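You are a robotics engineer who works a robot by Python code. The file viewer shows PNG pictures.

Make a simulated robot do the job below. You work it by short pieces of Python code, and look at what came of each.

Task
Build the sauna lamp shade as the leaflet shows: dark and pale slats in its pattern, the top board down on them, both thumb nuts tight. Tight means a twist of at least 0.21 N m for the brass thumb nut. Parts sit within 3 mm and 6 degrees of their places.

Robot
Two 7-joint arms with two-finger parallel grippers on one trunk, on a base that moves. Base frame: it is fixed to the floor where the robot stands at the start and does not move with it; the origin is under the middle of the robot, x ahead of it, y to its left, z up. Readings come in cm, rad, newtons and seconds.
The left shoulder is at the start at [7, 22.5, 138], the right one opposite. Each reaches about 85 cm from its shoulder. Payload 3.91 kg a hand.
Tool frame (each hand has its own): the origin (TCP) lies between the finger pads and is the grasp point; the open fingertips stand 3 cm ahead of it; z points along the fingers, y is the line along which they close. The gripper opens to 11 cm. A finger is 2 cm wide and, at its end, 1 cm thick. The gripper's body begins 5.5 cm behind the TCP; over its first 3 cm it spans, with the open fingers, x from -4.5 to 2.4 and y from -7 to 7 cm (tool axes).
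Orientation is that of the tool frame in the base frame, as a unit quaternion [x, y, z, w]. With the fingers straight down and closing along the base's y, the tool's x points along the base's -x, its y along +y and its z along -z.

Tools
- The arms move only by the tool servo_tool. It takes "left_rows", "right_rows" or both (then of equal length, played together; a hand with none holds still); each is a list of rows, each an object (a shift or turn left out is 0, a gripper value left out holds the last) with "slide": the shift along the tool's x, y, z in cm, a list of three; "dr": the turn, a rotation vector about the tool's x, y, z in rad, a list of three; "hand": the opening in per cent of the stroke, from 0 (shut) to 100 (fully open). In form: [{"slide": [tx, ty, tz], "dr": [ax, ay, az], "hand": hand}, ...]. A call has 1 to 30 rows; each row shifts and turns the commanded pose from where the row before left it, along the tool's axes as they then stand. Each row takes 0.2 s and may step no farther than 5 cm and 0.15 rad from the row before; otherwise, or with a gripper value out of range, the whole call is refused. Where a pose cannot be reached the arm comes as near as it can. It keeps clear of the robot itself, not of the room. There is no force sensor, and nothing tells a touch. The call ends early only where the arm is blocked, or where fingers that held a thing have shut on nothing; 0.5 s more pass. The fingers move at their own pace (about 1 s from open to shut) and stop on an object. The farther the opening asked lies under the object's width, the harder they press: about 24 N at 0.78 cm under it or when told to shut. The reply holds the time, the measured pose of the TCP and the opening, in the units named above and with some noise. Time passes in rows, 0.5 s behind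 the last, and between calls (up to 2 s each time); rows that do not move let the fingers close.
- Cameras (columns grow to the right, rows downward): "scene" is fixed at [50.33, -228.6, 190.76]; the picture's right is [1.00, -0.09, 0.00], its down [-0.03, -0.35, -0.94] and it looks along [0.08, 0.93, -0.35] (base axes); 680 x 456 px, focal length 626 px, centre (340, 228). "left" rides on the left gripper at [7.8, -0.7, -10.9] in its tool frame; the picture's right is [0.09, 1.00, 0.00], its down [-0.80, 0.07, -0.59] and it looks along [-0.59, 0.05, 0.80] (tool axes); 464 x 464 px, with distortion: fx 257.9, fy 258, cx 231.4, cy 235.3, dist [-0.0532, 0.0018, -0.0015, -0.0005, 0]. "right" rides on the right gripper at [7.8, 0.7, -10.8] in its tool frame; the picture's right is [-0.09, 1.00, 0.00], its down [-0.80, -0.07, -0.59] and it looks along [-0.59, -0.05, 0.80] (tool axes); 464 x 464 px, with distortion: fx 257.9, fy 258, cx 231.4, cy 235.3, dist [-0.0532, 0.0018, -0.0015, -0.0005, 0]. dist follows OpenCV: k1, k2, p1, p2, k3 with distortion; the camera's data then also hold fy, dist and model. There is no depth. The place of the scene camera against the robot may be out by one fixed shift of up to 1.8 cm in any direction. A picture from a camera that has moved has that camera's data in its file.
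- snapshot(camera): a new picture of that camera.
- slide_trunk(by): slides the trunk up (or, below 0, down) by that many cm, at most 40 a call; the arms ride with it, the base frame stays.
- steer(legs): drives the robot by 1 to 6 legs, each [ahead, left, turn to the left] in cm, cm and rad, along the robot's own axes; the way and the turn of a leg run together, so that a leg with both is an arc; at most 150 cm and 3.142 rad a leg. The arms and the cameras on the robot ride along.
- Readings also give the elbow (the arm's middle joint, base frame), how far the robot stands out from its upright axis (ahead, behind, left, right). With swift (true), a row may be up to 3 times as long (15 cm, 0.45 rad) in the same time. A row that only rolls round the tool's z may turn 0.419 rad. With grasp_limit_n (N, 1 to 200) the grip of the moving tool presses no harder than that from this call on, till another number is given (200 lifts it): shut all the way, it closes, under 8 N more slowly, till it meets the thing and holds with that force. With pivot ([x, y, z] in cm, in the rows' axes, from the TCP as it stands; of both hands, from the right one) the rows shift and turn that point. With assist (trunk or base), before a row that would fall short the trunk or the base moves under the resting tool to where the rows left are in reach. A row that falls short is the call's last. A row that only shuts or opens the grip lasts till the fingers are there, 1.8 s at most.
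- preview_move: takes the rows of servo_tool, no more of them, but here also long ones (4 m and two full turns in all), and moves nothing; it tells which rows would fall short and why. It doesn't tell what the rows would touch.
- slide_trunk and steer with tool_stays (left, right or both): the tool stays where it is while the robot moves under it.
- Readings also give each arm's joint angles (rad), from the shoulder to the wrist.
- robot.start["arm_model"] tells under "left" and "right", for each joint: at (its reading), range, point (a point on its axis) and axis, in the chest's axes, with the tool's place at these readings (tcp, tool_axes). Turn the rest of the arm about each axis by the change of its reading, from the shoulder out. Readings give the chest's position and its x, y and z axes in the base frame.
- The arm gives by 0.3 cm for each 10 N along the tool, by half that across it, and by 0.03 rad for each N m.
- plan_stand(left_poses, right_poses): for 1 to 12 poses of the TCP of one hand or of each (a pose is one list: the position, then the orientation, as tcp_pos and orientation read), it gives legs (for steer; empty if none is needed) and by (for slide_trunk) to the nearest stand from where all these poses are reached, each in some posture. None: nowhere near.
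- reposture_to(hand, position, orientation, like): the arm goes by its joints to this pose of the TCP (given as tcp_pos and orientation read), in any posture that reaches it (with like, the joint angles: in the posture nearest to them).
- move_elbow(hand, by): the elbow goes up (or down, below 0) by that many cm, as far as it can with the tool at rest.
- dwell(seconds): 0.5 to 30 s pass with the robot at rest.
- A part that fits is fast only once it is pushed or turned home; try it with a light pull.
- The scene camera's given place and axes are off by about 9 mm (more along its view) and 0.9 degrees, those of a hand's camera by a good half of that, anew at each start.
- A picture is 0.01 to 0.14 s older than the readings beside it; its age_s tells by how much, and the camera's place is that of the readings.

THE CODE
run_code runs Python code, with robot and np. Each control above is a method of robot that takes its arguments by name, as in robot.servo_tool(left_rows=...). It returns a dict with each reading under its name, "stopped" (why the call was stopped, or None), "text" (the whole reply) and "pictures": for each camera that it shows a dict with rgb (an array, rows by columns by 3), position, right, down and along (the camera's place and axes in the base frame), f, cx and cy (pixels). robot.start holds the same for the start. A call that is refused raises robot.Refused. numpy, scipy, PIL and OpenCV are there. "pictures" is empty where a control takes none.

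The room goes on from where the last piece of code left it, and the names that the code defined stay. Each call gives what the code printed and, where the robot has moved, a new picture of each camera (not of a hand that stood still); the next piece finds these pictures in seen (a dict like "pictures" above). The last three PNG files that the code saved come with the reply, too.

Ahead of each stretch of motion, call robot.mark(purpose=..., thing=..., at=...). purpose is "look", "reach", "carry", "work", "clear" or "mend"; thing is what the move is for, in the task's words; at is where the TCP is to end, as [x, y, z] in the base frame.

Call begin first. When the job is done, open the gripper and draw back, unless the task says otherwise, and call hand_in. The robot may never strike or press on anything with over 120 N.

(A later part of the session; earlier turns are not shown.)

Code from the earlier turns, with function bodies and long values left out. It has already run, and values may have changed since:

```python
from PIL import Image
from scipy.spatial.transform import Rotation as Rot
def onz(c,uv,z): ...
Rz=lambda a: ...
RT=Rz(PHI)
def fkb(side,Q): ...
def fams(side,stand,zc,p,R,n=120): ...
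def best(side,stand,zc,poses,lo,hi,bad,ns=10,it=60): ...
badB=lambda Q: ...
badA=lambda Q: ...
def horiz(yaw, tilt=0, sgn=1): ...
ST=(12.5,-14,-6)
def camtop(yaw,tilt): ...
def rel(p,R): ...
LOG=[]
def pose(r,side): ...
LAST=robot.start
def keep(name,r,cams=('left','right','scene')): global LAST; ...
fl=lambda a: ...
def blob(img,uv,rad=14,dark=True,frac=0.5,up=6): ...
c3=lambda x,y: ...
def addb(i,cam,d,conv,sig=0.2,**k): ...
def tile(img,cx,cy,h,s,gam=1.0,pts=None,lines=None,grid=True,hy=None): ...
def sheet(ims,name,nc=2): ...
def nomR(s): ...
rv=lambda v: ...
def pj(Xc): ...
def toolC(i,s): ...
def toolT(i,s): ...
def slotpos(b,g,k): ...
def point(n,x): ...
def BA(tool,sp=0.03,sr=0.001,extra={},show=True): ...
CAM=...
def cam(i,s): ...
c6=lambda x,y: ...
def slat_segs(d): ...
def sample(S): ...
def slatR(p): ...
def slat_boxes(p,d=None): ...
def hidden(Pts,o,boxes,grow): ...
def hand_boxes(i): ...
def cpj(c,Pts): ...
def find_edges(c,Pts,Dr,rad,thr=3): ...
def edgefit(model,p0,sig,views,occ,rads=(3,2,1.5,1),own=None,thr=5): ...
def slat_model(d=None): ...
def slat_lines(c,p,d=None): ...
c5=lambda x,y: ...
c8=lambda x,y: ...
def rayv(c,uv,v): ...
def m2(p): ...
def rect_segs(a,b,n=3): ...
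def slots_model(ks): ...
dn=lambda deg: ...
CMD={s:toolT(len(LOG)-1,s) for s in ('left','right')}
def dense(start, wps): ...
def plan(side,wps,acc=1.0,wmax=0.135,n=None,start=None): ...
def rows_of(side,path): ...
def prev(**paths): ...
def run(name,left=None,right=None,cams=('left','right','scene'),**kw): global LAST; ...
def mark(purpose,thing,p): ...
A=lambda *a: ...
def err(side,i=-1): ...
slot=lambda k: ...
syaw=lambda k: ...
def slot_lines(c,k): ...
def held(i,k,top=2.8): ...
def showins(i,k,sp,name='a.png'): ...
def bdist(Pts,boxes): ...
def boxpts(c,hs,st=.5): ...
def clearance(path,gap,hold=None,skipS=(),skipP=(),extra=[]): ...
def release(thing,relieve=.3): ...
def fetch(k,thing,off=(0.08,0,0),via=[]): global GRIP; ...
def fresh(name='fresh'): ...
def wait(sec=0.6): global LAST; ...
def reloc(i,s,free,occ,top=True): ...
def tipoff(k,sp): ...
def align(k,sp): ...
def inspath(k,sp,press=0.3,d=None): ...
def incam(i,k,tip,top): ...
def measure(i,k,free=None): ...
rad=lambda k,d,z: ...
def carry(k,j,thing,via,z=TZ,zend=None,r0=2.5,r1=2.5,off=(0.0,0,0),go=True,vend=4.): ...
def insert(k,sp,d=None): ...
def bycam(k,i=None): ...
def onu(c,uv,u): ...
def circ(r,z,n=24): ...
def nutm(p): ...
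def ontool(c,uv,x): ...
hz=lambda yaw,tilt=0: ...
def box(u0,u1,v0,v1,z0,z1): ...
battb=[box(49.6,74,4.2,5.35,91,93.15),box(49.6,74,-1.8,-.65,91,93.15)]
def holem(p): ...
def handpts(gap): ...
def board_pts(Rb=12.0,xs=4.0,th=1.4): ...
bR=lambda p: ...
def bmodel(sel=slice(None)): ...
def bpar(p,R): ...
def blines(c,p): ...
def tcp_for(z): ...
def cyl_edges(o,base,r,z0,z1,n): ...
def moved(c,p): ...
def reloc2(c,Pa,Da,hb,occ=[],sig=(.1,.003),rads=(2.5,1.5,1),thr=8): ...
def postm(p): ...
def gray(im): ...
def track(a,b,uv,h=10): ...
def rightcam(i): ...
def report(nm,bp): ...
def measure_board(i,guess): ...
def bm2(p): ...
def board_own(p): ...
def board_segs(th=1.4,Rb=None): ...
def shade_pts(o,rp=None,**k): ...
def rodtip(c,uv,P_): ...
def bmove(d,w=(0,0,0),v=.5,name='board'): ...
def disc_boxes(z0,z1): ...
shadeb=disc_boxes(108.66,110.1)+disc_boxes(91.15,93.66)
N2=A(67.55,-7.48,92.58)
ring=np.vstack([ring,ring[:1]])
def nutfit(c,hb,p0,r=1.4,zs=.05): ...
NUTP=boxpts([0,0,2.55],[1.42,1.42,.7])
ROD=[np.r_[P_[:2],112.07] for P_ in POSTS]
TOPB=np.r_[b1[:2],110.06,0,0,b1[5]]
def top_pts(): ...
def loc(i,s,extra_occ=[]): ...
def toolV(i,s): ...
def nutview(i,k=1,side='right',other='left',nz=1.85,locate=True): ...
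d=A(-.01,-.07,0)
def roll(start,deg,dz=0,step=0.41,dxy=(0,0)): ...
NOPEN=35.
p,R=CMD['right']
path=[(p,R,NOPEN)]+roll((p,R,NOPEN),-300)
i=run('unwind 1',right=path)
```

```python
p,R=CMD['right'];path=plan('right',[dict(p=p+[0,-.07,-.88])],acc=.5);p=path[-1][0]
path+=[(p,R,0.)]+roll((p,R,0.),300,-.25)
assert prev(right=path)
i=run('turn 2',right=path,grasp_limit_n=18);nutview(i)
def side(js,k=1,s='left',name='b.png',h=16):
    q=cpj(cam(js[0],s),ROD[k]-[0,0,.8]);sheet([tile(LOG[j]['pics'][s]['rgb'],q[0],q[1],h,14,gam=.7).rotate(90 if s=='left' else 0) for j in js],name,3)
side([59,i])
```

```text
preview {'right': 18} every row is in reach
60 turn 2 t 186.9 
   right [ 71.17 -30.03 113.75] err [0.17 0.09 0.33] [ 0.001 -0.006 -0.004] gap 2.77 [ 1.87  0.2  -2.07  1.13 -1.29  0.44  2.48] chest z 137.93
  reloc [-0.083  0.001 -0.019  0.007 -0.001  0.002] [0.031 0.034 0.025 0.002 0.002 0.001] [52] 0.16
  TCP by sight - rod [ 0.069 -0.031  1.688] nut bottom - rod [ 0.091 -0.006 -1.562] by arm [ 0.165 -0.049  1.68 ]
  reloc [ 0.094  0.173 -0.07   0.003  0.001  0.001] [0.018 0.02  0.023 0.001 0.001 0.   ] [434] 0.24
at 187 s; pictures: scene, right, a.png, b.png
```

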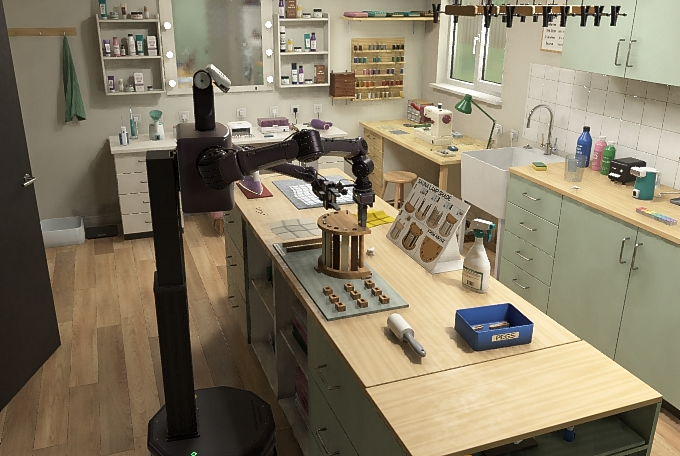

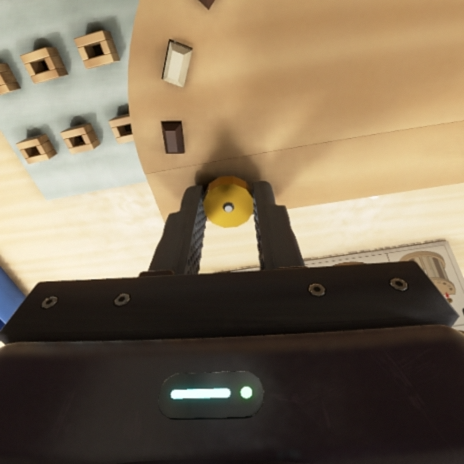

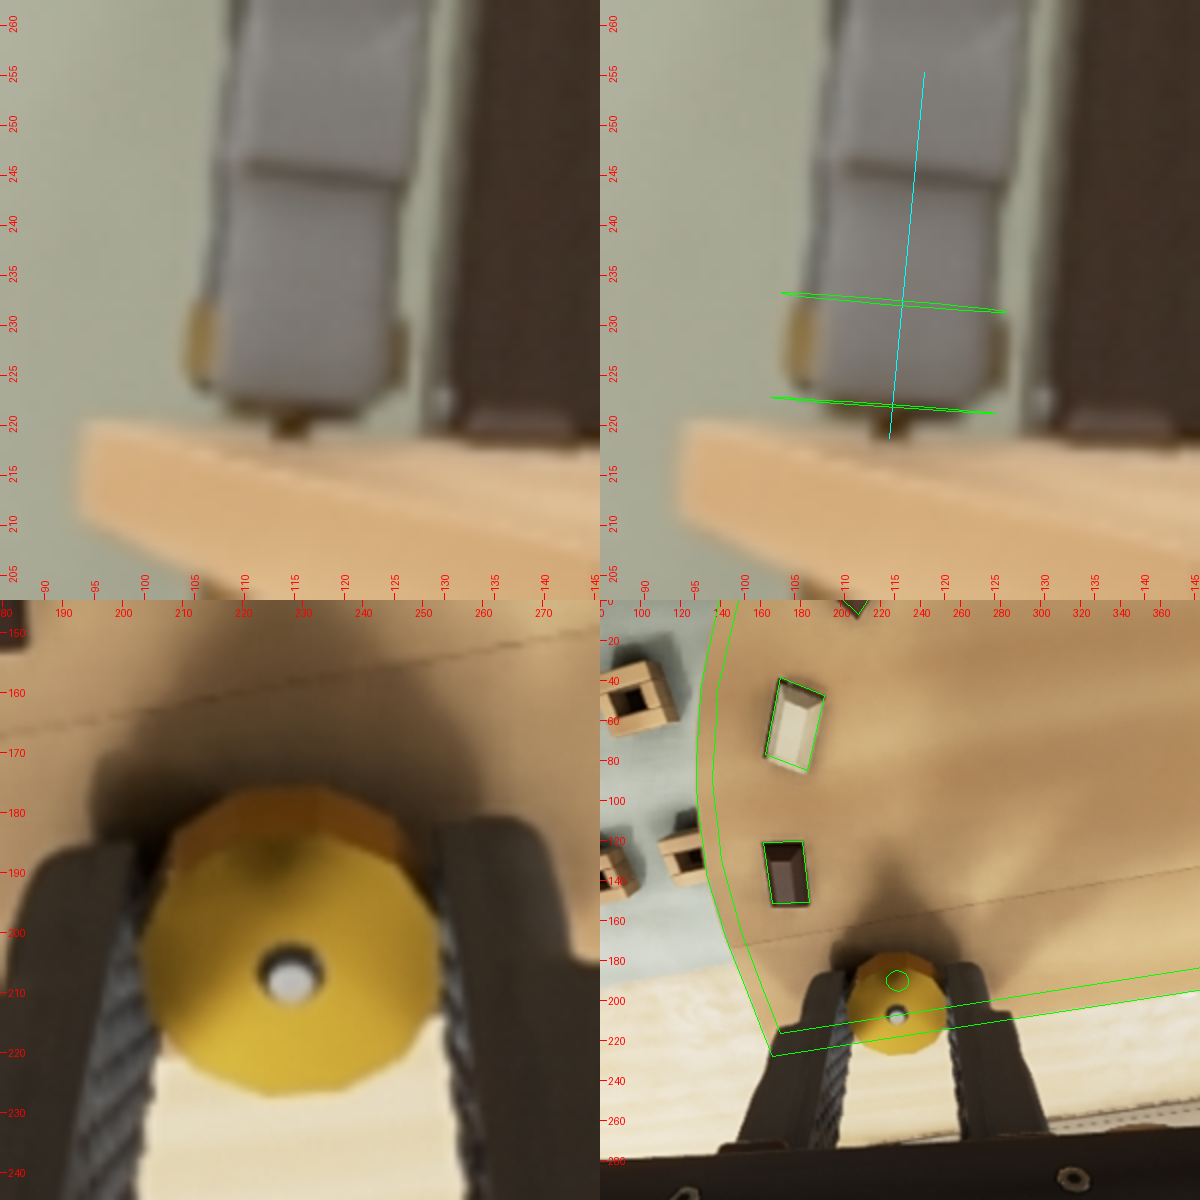

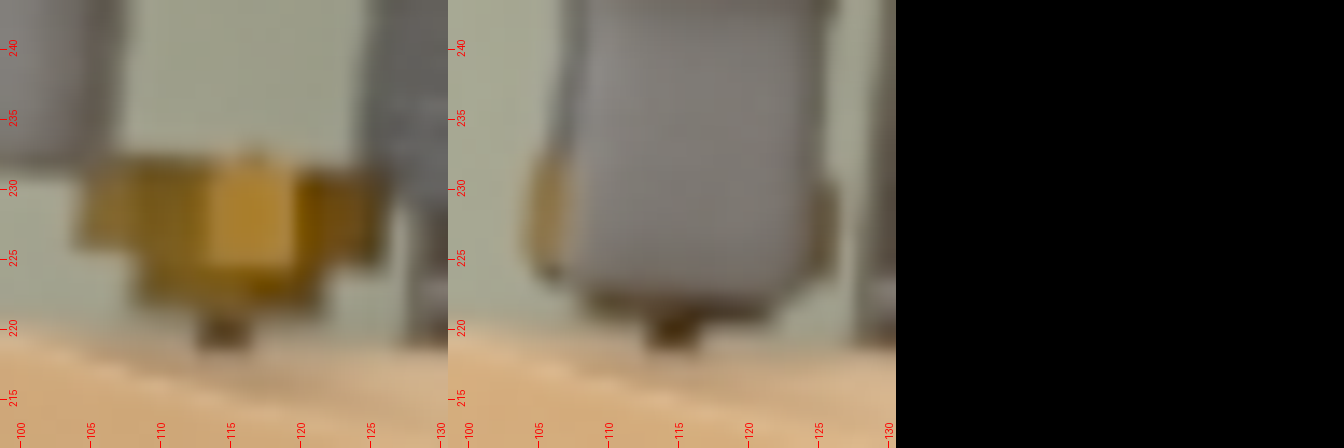

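```python
def stroke(name,back=300,fwd=300,up=.08,dz=-.16,dxy=(0,0),s='right',**kw):
    p,R=CMD[s];path=[(p,R,NOPEN)]+roll((p,R,NOPEN),-back,up,dxy=dxy);p,R,_=path[-1];path+=[(p,R,0.)]+roll((p,R,0.),fwd,dz)
    assert prev(**{s:path});return run(name,**{s:path},**kw)
i=stroke('turn 3',up=.12)
def gapprof(j):
    im=LOG[j]['pics']['left']['rgb'];b=im[:,:,2];out=[]
    for rows in ((110,111),(118,119,120)):
        pr=b[list(rows),214:226].mean(0)/b[90:95,228:238].mean();out.append(pr.round(2))
    ref=(im[96:101,215:226,0]-im[96:101,215:226,1]).mean(0);ref=(ref-ref[-2:].mean())/(ref[:2].mean()-ref[-2:].mean())
    print(j,'hub bottom - board edge [px]',[round(float(218.5+((o[5:11]-o[9:11].min())/(.92-o[9:11].min())).clip(0,1.1)[:4].sum()-(214.5+ref.sum())),2) for o in out])
for j in (59,60,i):gapprof(j)
side([59,60,i]);sheet([tile(LOG[j]['pics']['right']['rgb'],228,203,34,7) for j in (60,i)],'a.png')
```

```text
preview {'right': 30} every row is in reach
61 turn 3 t 194.9 
   right [ 70.92 -30.07 113.53] err [-0.07  0.06  0.15] [-0.001 -0.004  0.   ] gap 2.77 [ 1.87  0.2  -2.08  1.13 -1.28  0.44  2.48] chest z 137.95
59 hub bottom - board edge [px] [1.09, 0.69]
60 hub bottom - board edge [px] [-0.26, -0.58]
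61 hub bottom - board edge [px] [-0.95, -1.44]
at 195 s; pictures: scene, b.png, a.png
```

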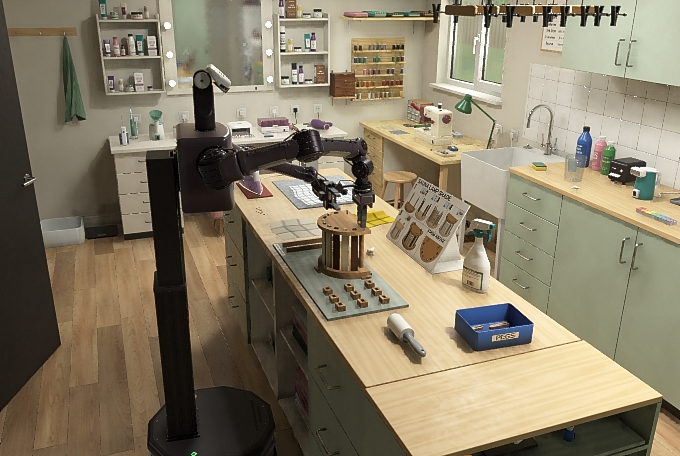

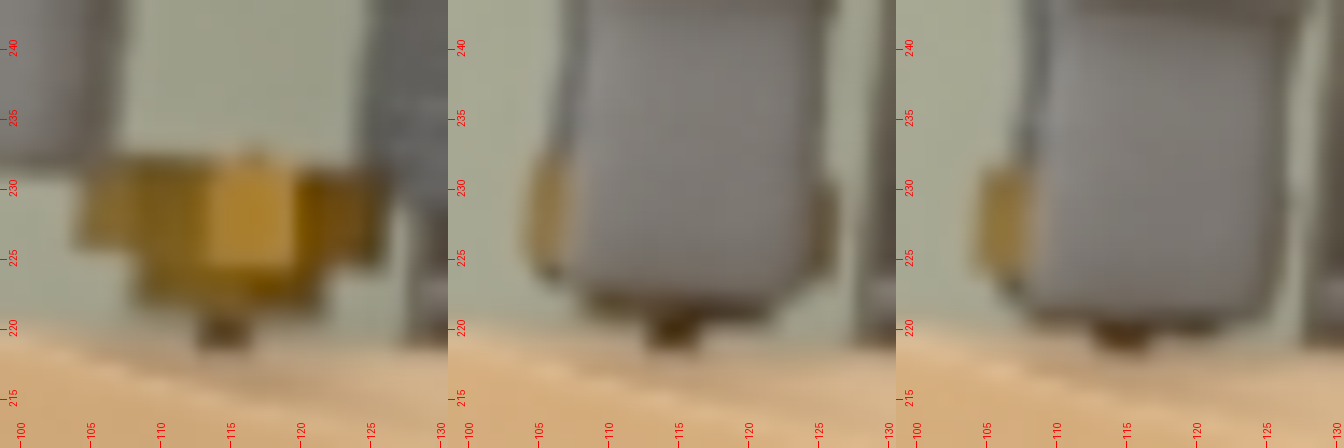

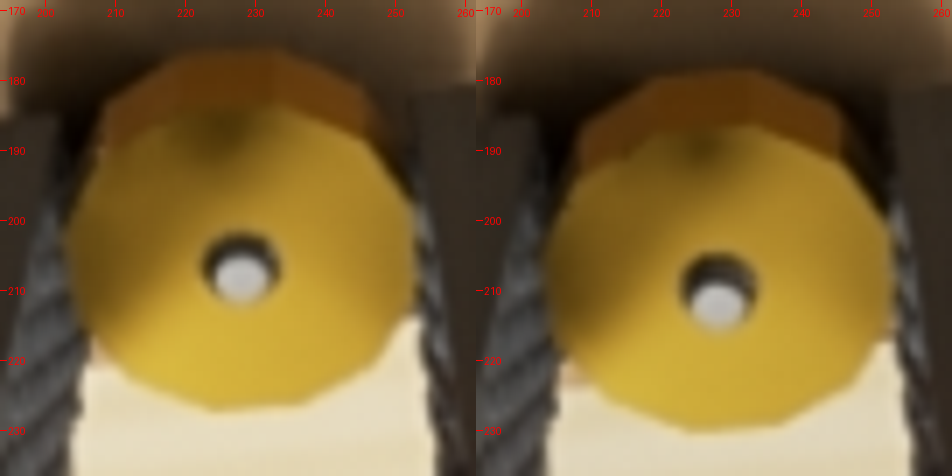

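```python
def stroke(name,back=300,fwd=300,up=.08,dz=-.16,dxy=(0,0),s='right',**kw):
    p,R=CMD[s];path=[(p,R,NOPEN)]+roll((p,R,NOPEN),-back,up,dxy=dxy);p,R,_=path[-1];path+=[(p,R,0.)]+roll((p,R,0.),fwd,dz,dxy=-np.array(dxy)*fwd/300)
    assert prev(**{s:path});return run(name,**{s:path},**kw)
i=stroke('turn 4',up=.2,dz=-.12,dxy=(.04,-.09))
if not LAST['stopped']: i=stroke('turn 5',up=.05,dz=-.12,dxy=(.04,-.09))
side([61,62,i]);sheet([tile(LOG[j]['pics']['right']['rgb'],228,203,34,7) for j in (61,62,i)],'a.png',3)
```

```text
preview {'right': 30} every row is in reach
62 turn 4 t 202.8 
   right [ 71.15 -30.08 113.81] err [0.16 0.04 0.35] [ 0.003 -0.007 -0.004] gap 2.77 [ 1.88  0.2  -2.08  1.14 -1.28  0.45  2.48] chest z 138.13
preview {'right': 30} every row is in reach
63 turn 5 t 210.6 
   right [ 71.05 -30.   113.66] err [0.06 0.12 0.27] [ 0.001 -0.006 -0.004] gap 2.77 [ 1.87  0.2  -2.07  1.13 -1.28  0.44  2.48] chest z 138.15
at 211 s; pictures: scene, b.png, a.png
```

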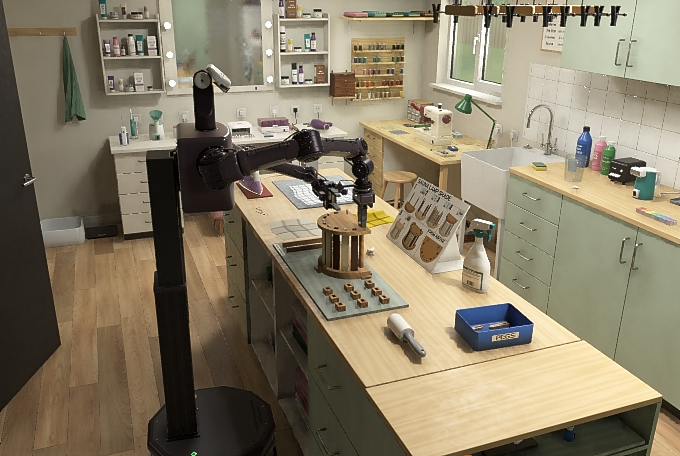

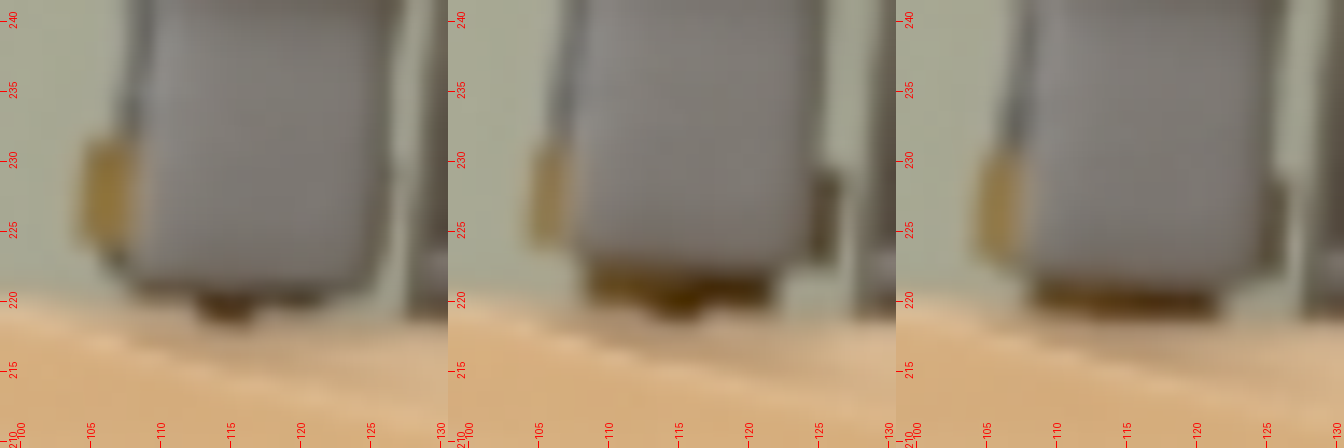

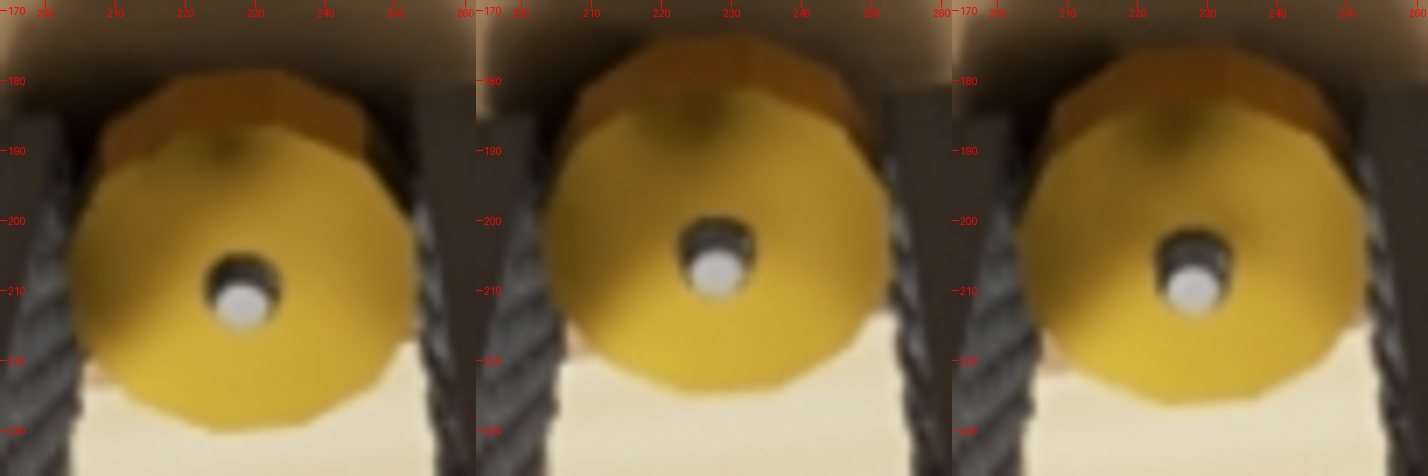

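```python
def yawerr(j,s='right'):
    Rc=LOG[j]['cmd'][s][1];r=LOG[j]['r'];Rf=RT.T@np.array(r['chest axes']).T@fkb(s,r[s+'_joint angles'])[1][0]
    return [round(float(Rot.from_matrix(R@Rc.T).as_rotvec()[2]),4) for R in (toolT(j,s)[1],toolC(j,s)[1],Rf)]+[r[s+'_finger_gap'],r[s+'_joint angles'][6]]
i=stroke('turn 6',up=.07,dz=-.1,dxy=(.04,-.09))
for j in [58]+list(range(60,i+1)):print(j,yawerr(j))
side([62,63,i]);sheet([tile(LOG[j]['pics']['right']['rgb'],228,203,34,7) for j in (62,63,i)],'a.png',3)
Image.fromarray(LOG[i]['pics']['right']['rgb'].astype(np.uint8)).resize((928,928),Image.BICUBIC).save('c.png')
```

```text
preview {'right': 30} every row is in reach
64 turn 6 t 218.5 
   right [ 70.85 -30.06 113.72] err [-0.14  0.06  0.36] [ 0.001 -0.004  0.008] gap 2.81 [ 1.86  0.21 -2.05  1.13 -1.3   0.43  2.46] chest z 138.04
58 [0.0025, 0.0025, 0.0032, 2.76, 2.471]
60 [-0.0035, -0.0046, -0.0042, 2.77, 2.475]
61 [0.0005, 0.002, 0.0007, 2.77, 2.475]
62 [-0.0035, -0.0019, -0.002, 2.77, 2.482]
63 [-0.0035, -0.0033, -0.002, 2.77, 2.477]
64 [0.0084, 0.0107, 0.0096, 2.81, 2.457]
at 218 s; pictures: scene, b.png, a.png, c.png
```

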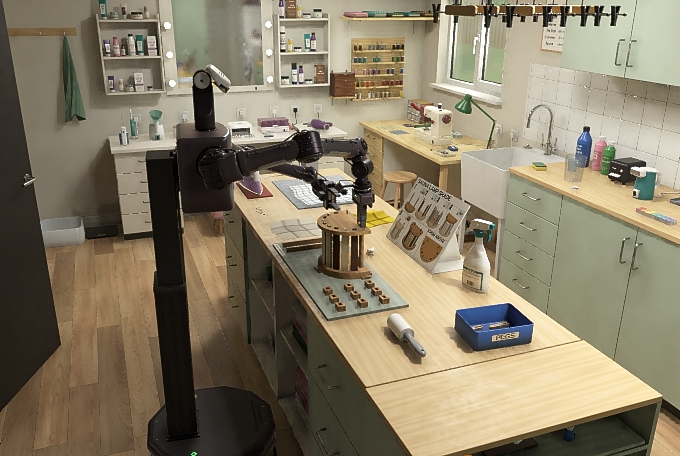

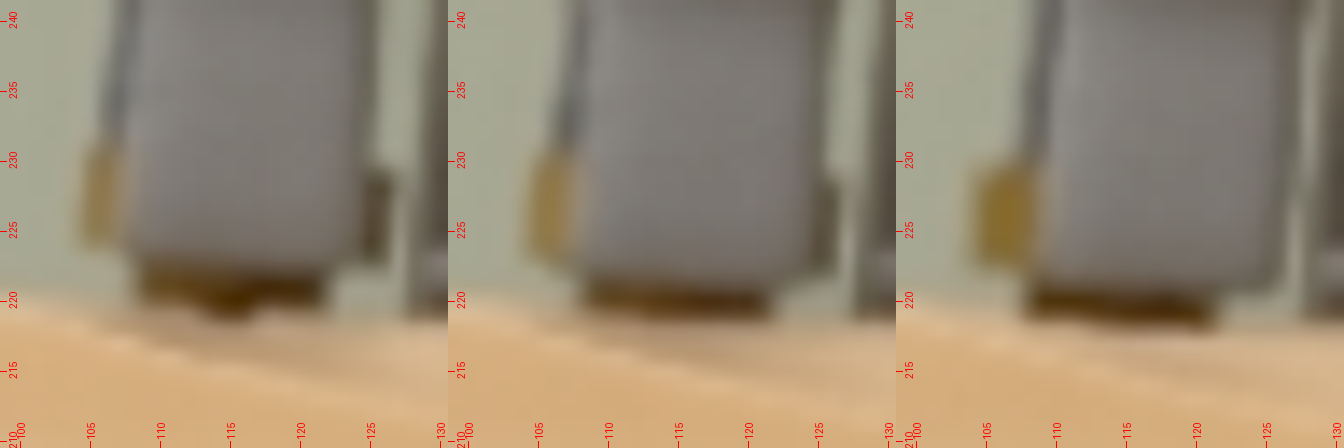

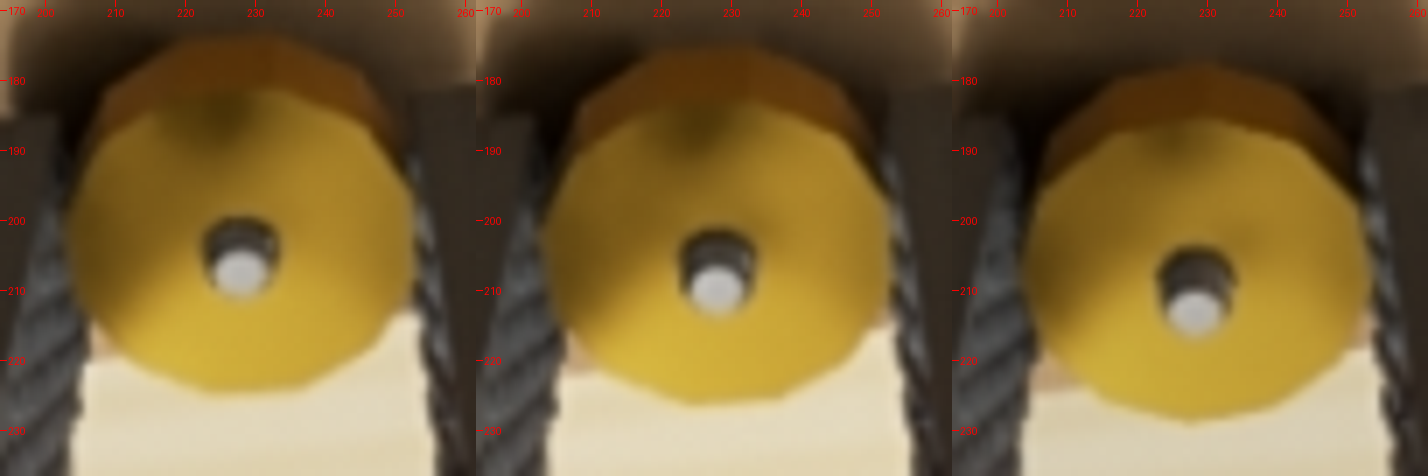

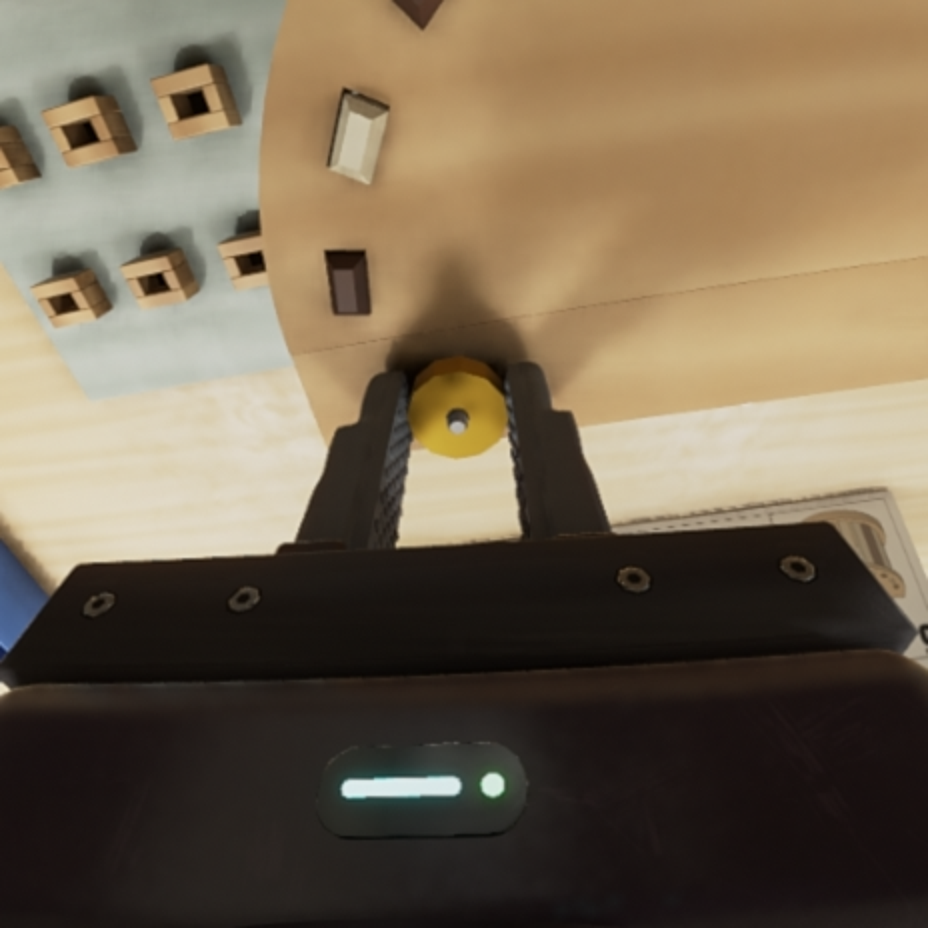

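```python
p,R=CMD['right'];eR=A(58,-44,121)
mark('clear','thumb nut',eR);i=run('open',right=[(p,R,42.)]);print(yawerr(64),yawerr(i))
path=plan('right',[dict(p=p+[0,0,4.5],r=2,v=2.5),dict(p=eR)]);assert prev(right=path);i=run('right away',right=path)
side([59,65,i]);R7=cam(7,'right');print('block',[onz(R7,q,92.15) for q in ((262,157),(262,184),(254,157))])
def tilted(yaw,tau,tdir=95): return rv(np.radians(tau)*A(-np.sin(np.radians(tdir)),np.cos(np.radians(tdir)),0))@dn(yaw)
RN=tilted(-85,11);PN=np.r_[N2[:2],92.08]-2.52*RN[:,2];print(RN,PN)
path=plan('left',[dict(p=A(67.5,-2,102),R=RN,r=2.5),dict(p=PN-2.4*RN[:,2],v=2.5)]);path=[(a,b,40.) for a,b,h in path]
clearance(path+[(PN,RN,40.)],4.5,extra=shadeb+battb);prev(left=path)
fams('left',ST,138,RT@PN,RT@RN);fams('left',ST,138,RT@(ROD[0]+[0,0,2]),RT@dn(-85))
```

```text
65 open t 219.2 
   right [ 70.94 -30.06 113.56] err [-0.05  0.07  0.2 ] [-0.    -0.002  0.   ] gap 4.61 [ 1.86  0.2  -2.05  1.12 -1.3   0.43  2.46] chest z 138.03
[0.0084, 0.0107, 0.0096, 2.81, 2.457] [0.0005, 0.0007, -0.0012, 4.61, 2.464]
preview {'right': 10} every row is in reach
66 right away t 222.5 
   right [ 57.82 -44.04 121.22] err [-0.18 -0.04  0.22] [ 0.002 -0.002  0.   ] gap 4.61 [ 2.29  0.79 -2.21  1.82 -1.36  0.44  2.47] chest z 138.05
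block [array([68.764, -9.174, 92.15 ]), array([71.791, -8.66 , 92.15 ]), array([ 68.851, -10.004,  92.15 ])]
[[-0.086  0.996  0.017]
 [ 0.978  0.087 -0.19 ]
 [-0.191  0.    -0.982]] [67.508 -7.001 94.554]
clearance [3.7 3.8 3.9 3.9 3.6 3.4 3.4 3.5 3.7 4.2 4.9 5.8 6.1 5.6 5.2 4.9 4.4 3.6 2.5 1.8 1.7 1.7]
preview {'left': 22} every row is in reach
    [ 1.41  0.49 -1.92  1.29 -0.96  0.08  1.02] m 0.51 elbow [ 50.  17. 133.]
    [ 0.31 -0.17 -0.09  1.38  0.49 -1.66 -1.73] m 0.23 elbow [ 32.   1. 111.]
    [ 0.29 -0.19  0.06  1.41 -0.18 -1.66 -1.2 ] m 0.21 elbow [ 32.   1. 110.]
    [ 1.94  0.05 -2.21  1.15 -1.15  0.59  1.29] m 0.32 elbow [ 50.   5. 148.]
at 222 s; pictures: scene, right, b.png
```

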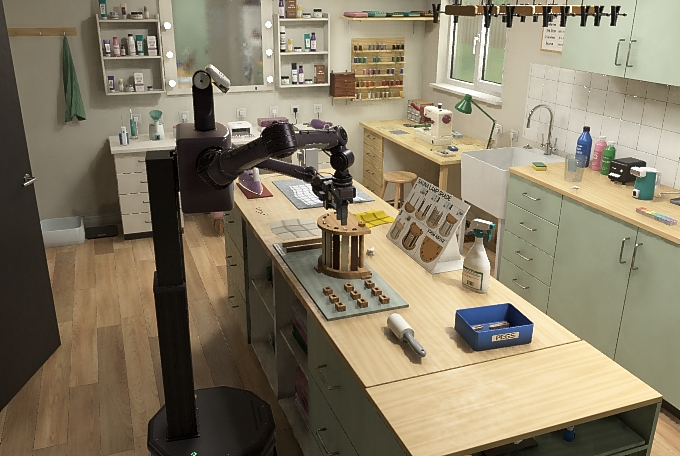

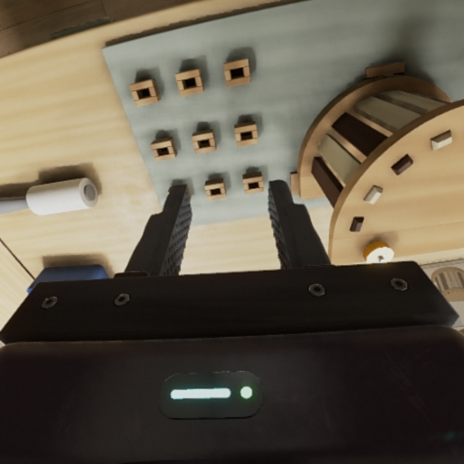

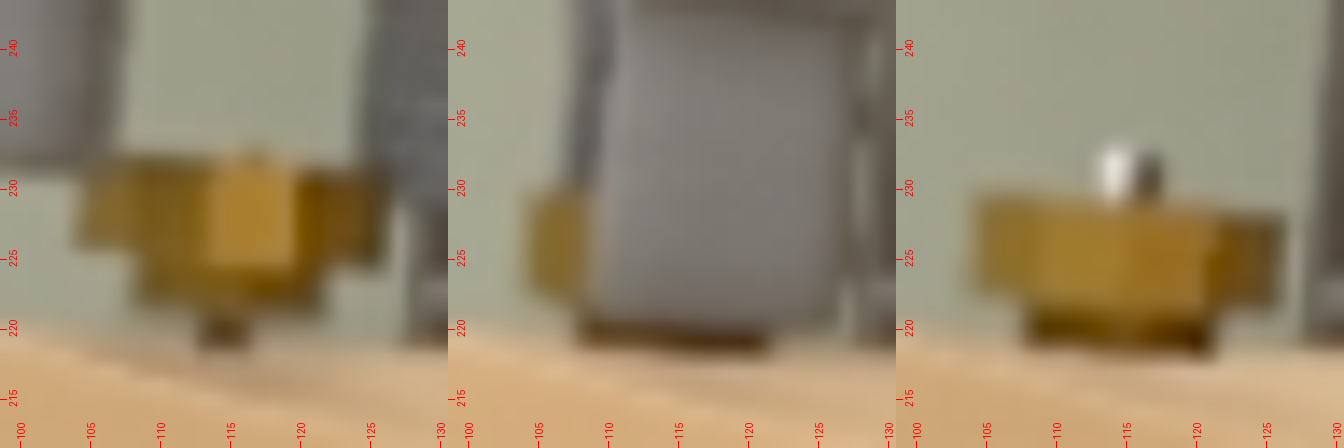

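```python
mark('reach','thumb nut',PN);i=run('above nut2',left=path)
c=cam(i,'left');tile(c['rgb'],235,190,70,7,hy=70,lines=[cpj(c,N2+ring)]).save('b.png')
print(nutfit(c,hand_boxes(i),N2),toolC(i,'left')[0],toolT(i,'left')[0],CMD['left'][0])
print(edgefit(nutm,np.r_[N2,1.411],[.3,.3,.3,.002],[(c,hand_boxes(i))],[],rads=(4,2,1)))
```

```text
67 above nut2 t 228.0 
   left [67.38 -6.67 97.11] err [-0.09 -0.12  0.2 ] [-0.002 -0.001 -0.   ] gap 4.61 [ 1.17  0.57 -1.43  1.32 -1.25 -0.18  0.86] chest z 138.14
{8: np.float64(0.003), 10: np.float64(0.003), 12: np.float64(0.016), 14: np.float64(0.002), 16: np.float64(0.001), 18: np.float64(0.003), 20: np.float64(0.0)} r 1.416 vertex at -10.1
(array([67.5  , -7.413, 92.59 ]), np.float64(-10.080709723993714)) [67.469 -6.478 97.059] [67.379 -6.666 97.11 ] [67.468 -6.545 96.91 ]
(array([67.496, -7.387, 92.624,  1.411]), array([0.011, 0.044, 0.059, 0.002]), [24], 0.11)
at 228 s; pictures: scene, left, b.png
```

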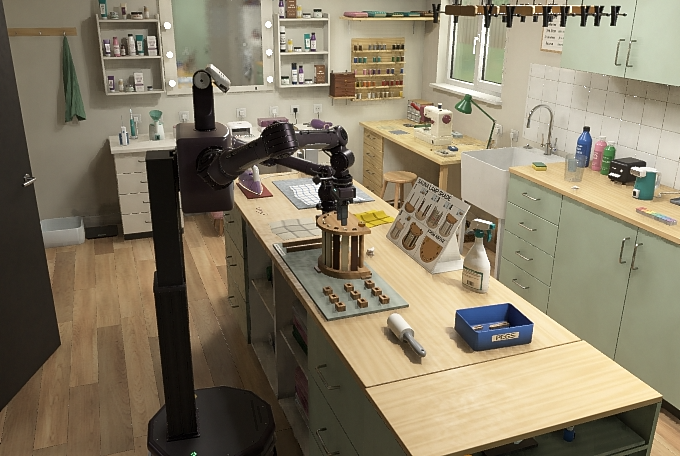

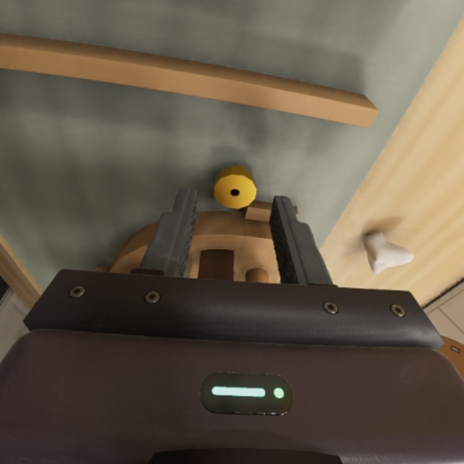

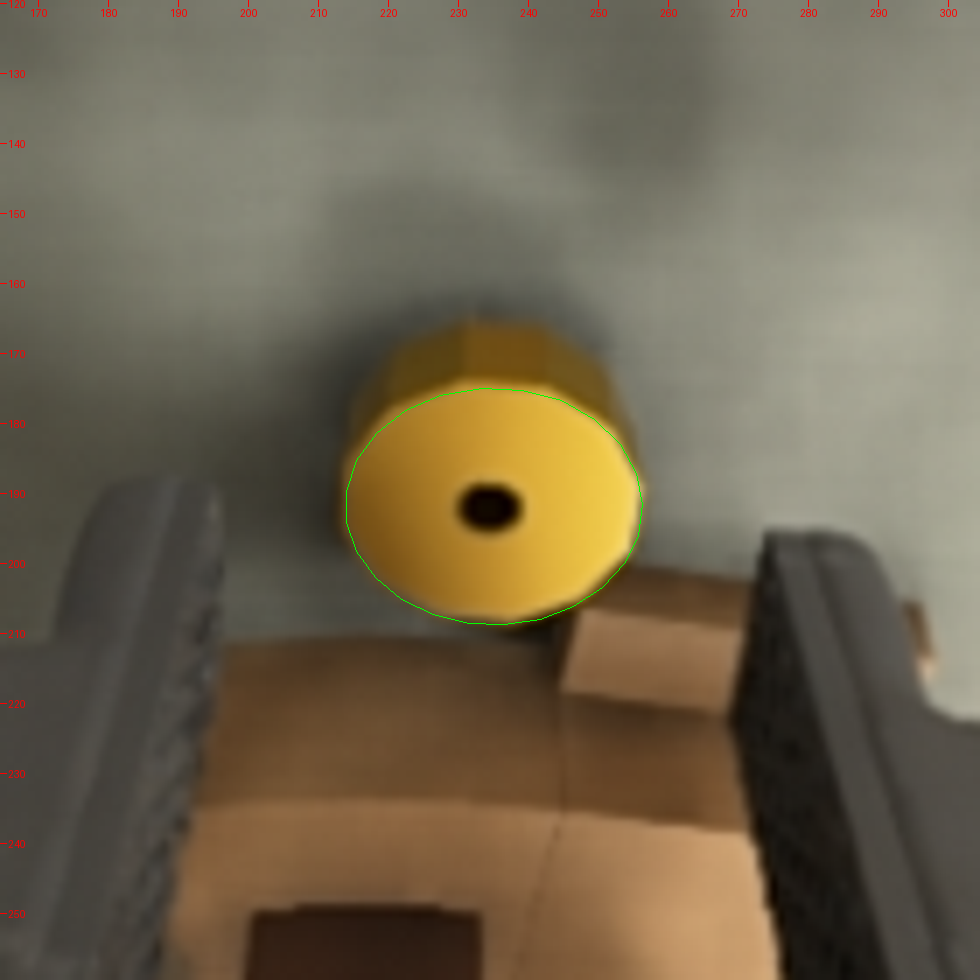

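```python
path=plan('left',[dict(p=PN+[.04,.15,-.15],v=2)],acc=.6);path.append((path[-1][0],path[-1][1],0.))
assert prev(left=path)
i=run('grip nut2',left=path,grasp_limit_n=18);c=cam(i,'left')
def nutm5(p):
    a,b=circ(1.411,0,36);R=rv([p[3],p[4],0]);return a@R.T+p[:3],b@R.T
o=edgefit(nutm5,np.r_[67.5,-7.4,92.6,0,0],[.3,.3,.15,.05,.01],[(c,hand_boxes(i))],[],rads=(4,2,1),thr=6);print(o)
p,R=toolT(i,'left');uv,a_=blob(c['rgb'],cpj(c,o[0][:3]),rad=10);print('hole px',uv,a_,R.T@(onz(c,uv,92.58)-p),R.T@(o[0][:3]-p))
tile(c['rgb'],235,200,60,8,hy=60,lines=[cpj(c,o[0][:3]+ring)]).save('b.png')
```

```text
preview {'left': 5} every row is in reach
68 grip nut2 t 230.4 
   left [67.4  -7.02 94.71] err [-0.15 -0.17  0.31] [-0.003 -0.007 -0.002] gap 2.75 [ 1.14  0.54 -1.45  1.27 -1.19 -0.2   0.82] chest z 138.14
(array([67.457, -7.502, 92.579, -0.02 , -0.014]), array([0.019, 0.089, 0.099, 0.016, 0.013]), [22], 0.14)
hole px [233.504 213.346] 55.416666666666664 [-0.057 -0.009  2.183] [-0.059  0.005  2.184]
at 230 s; pictures: scene, left, b.png
```

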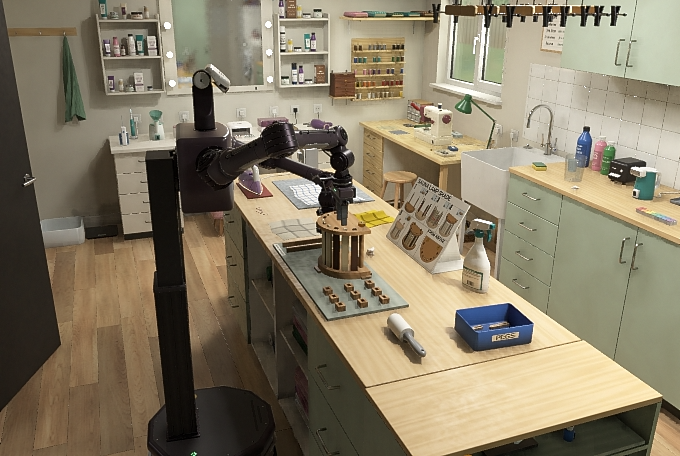

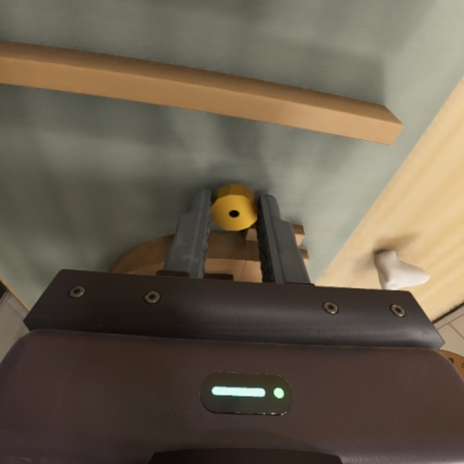

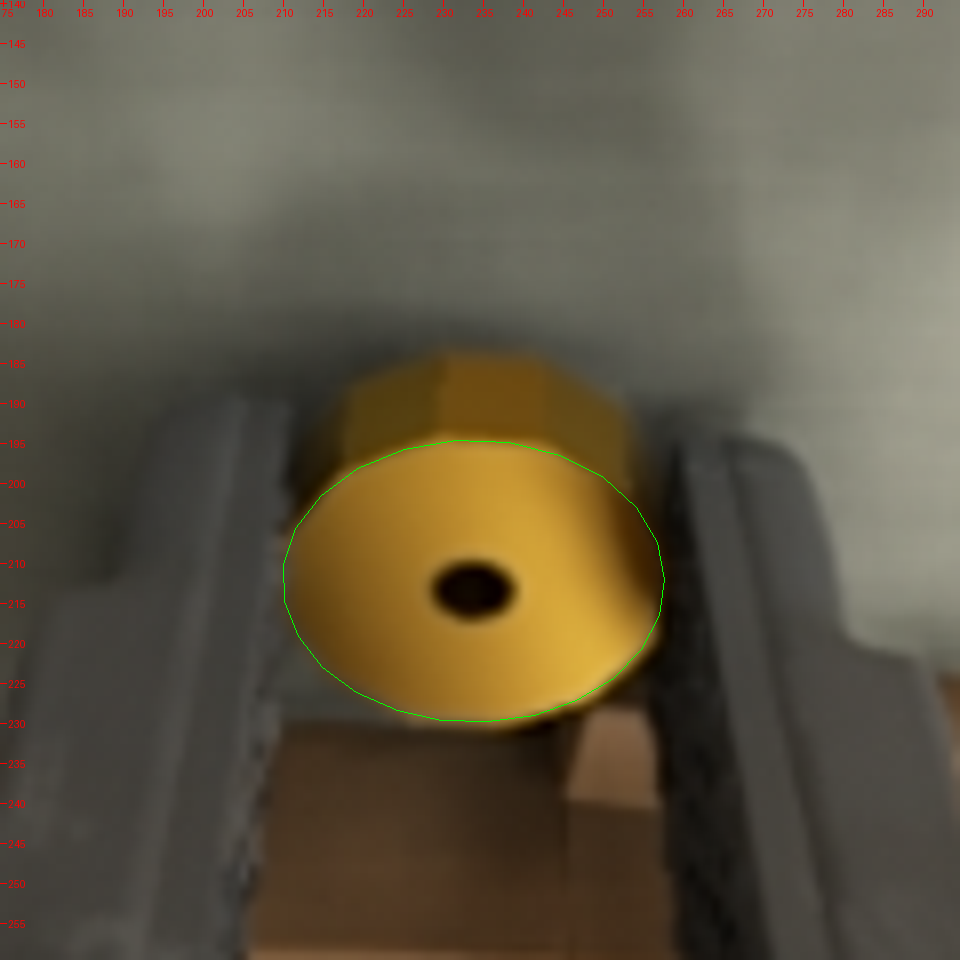

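```python
NT=A(-.05,0,2.17);NAX=RN.T@A(0,0,-1);NB=NT+1.42*NAX
R2n=Rz(np.radians(75))@RN;e=ROD[0]+[0,0,.5]-R2n@NB+A(.1,.1,-.2)
path=plan('left',[dict(p=A(67.5,-3.5,99.5),r=2.5,v=3),dict(p=A(68,-4,117.6),R=Rz(np.radians(25))@RN,r=4),dict(p=np.r_[e[:2],117.2],R=R2n,r=1),dict(p=e,v=1)])
cl=clearance(path,2.8,NUTP,extra=shadeb+hand_boxes(i)[5:]);assert cl>.2 and prev(left=path)
mark('carry','thumb nut',e-[0,0,2]);i=run('nut2 over rod',left=path)
def nut2view(i):
    c=loc(i,'left');p,R=toolV(i,'left');pa,Ra=toolT(i,'left');pc,Rc=toolC(i,'left')
    print('  nut bottom - rod: sight',(p+R@NB-ROD[0]).round(3),'arm',(pa+Ra@NB-ROD[0]).round(3),(pc+Rc@NB-ROD[0]).round(3),'axis',(Ra@NAX).round(3),'hole px',blob(c['rgb'],(233.5,213.3),rad=10))
    r3=circ(.3,0,12)[0];r3=np.vstack([r3,r3[:1]]);ax=[(cpj(c,np.array([p+R@NT,p+R@NB-[0,0,(p+R@NB)[2]-110.08]])),'cyan'),cpj(c,np.r_[ROD[0][:2],110.08]+r3)]
    sheet([tile(c['rgb'],234,200,40,8),tile(c['rgb'],234,200,40,8,lines=ax),tile(c['rgb'],230,150,160,2,lines=blines(c,TOPB)),tile(LOG[i]['pics']['scene']['rgb'],347,210,20,16)],'a.png')
nut2view(i)
```

```text
clearance [1.9 2.8 3.3 3.2 3.4 4.1 3.9 4.4 4.5 4.  3.1 2.3 1.8 1.7 1.6 0.9 0.4]
preview {'left': 18} every row is in reach
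69 nut2 over rod t 235.1 
   left [ 70.31 -14.84 116.22] err [-0.19 -0.03  0.31] [-0.003 -0.002 -0.002] gap 2.75 [ 1.89  0.27 -1.91  1.41 -1.27  0.17  2.65] chest z 138.13
  reloc [-0.485  0.074 -0.228 -0.003 -0.024  0.003] [0.062 0.03  0.052 0.002 0.004 0.001] [70] 0.19
  nut bottom - rod: sight [-0.251  0.169  0.55 ] arm [-0.086  0.055  0.611] [-0.052  0.127  0.44 ] axis [ 0.002 -0.003 -1.   ] hole px (array([233.66 , 213.298]), np.float64(57.52777777777778))
at 235 s; pictures: scene, left, a.png
```

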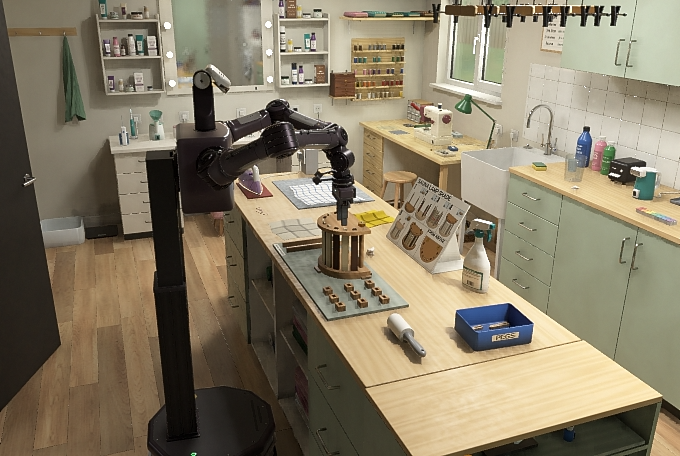

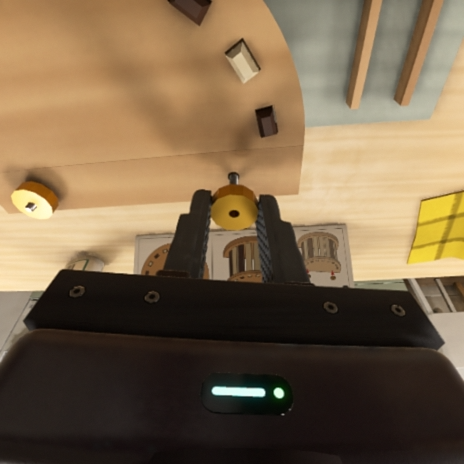

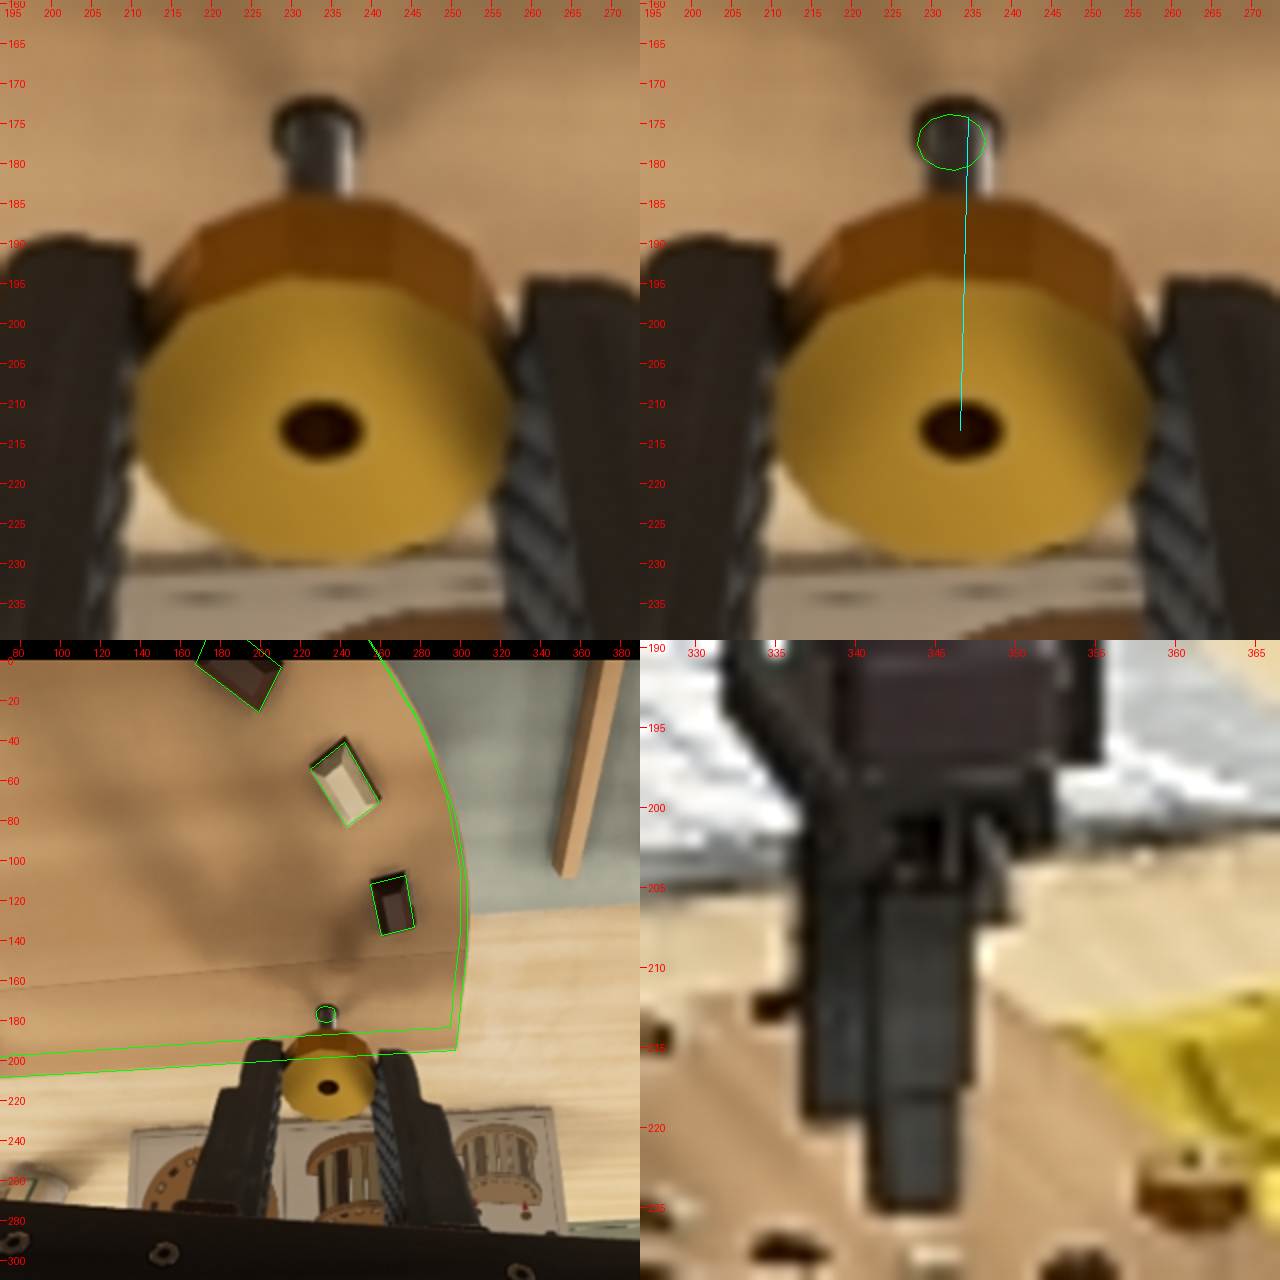

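```python
CAM.pop((69,'left'),None);c=cam(69,'left');p,R=toolT(69,'left')
for dz in (0,.08,.16):print(dz,(p+R@NB)[:2]-onz(c,(233.35,176.3),110.1+dz)[:2],'rod foot',onz(c,(233.35,176.3),110.1+dz),'other tip',onz(c,(30.3,208.6),112.07+dz),'corner',onz(c,(298.5,193.8),110.1+dz),'tenon0',onz(c,(267.3,124.3),110.66+dz)-slot(0),'tenon1',onz(c,(243.3,66),110.66+dz)-slot(1))
print(ROD)
sheet([tile(c['rgb'],34,202,24,12),tile(c['rgb'],266,121,24,12,gam=.7),tile(c['rgb'],242,62,24,12),tile(c['rgb'],233,178,12,24,gam=.7)],'a.png')
```

```text
0 [-0.129  0.097] rod foot [ 70.899 -15.027 110.1  ] other tip [ 71.066 -29.854 112.07 ] corner [ 72.793 -10.311 110.1  ] tenon0 [-0.009 -0.039 17.   ] tenon1 [ 0.146 -0.023 17.   ]
0.08 [-0.075  0.091] rod foot [ 70.844 -15.021 110.18 ] other tip [ 71.002 -29.758 112.15 ] corner [ 72.729 -10.33  110.18 ] tenon0 [-0.045 -0.045 17.08 ] tenon1 [ 0.126 -0.023 17.08 ]
0.16 [-0.02   0.084] rod foot [ 70.789 -15.015 110.26 ] other tip [ 70.938 -29.662 112.23 ] corner [ 72.664 -10.348 110.26 ] tenon0 [-0.082 -0.051 17.16 ] tenon1 [ 0.107 -0.022 17.16 ]
[array([ 70.856, -14.985, 112.07 ]), array([ 71.002, -29.984, 112.07 ])]
at 235 s; pictures: a.png
```

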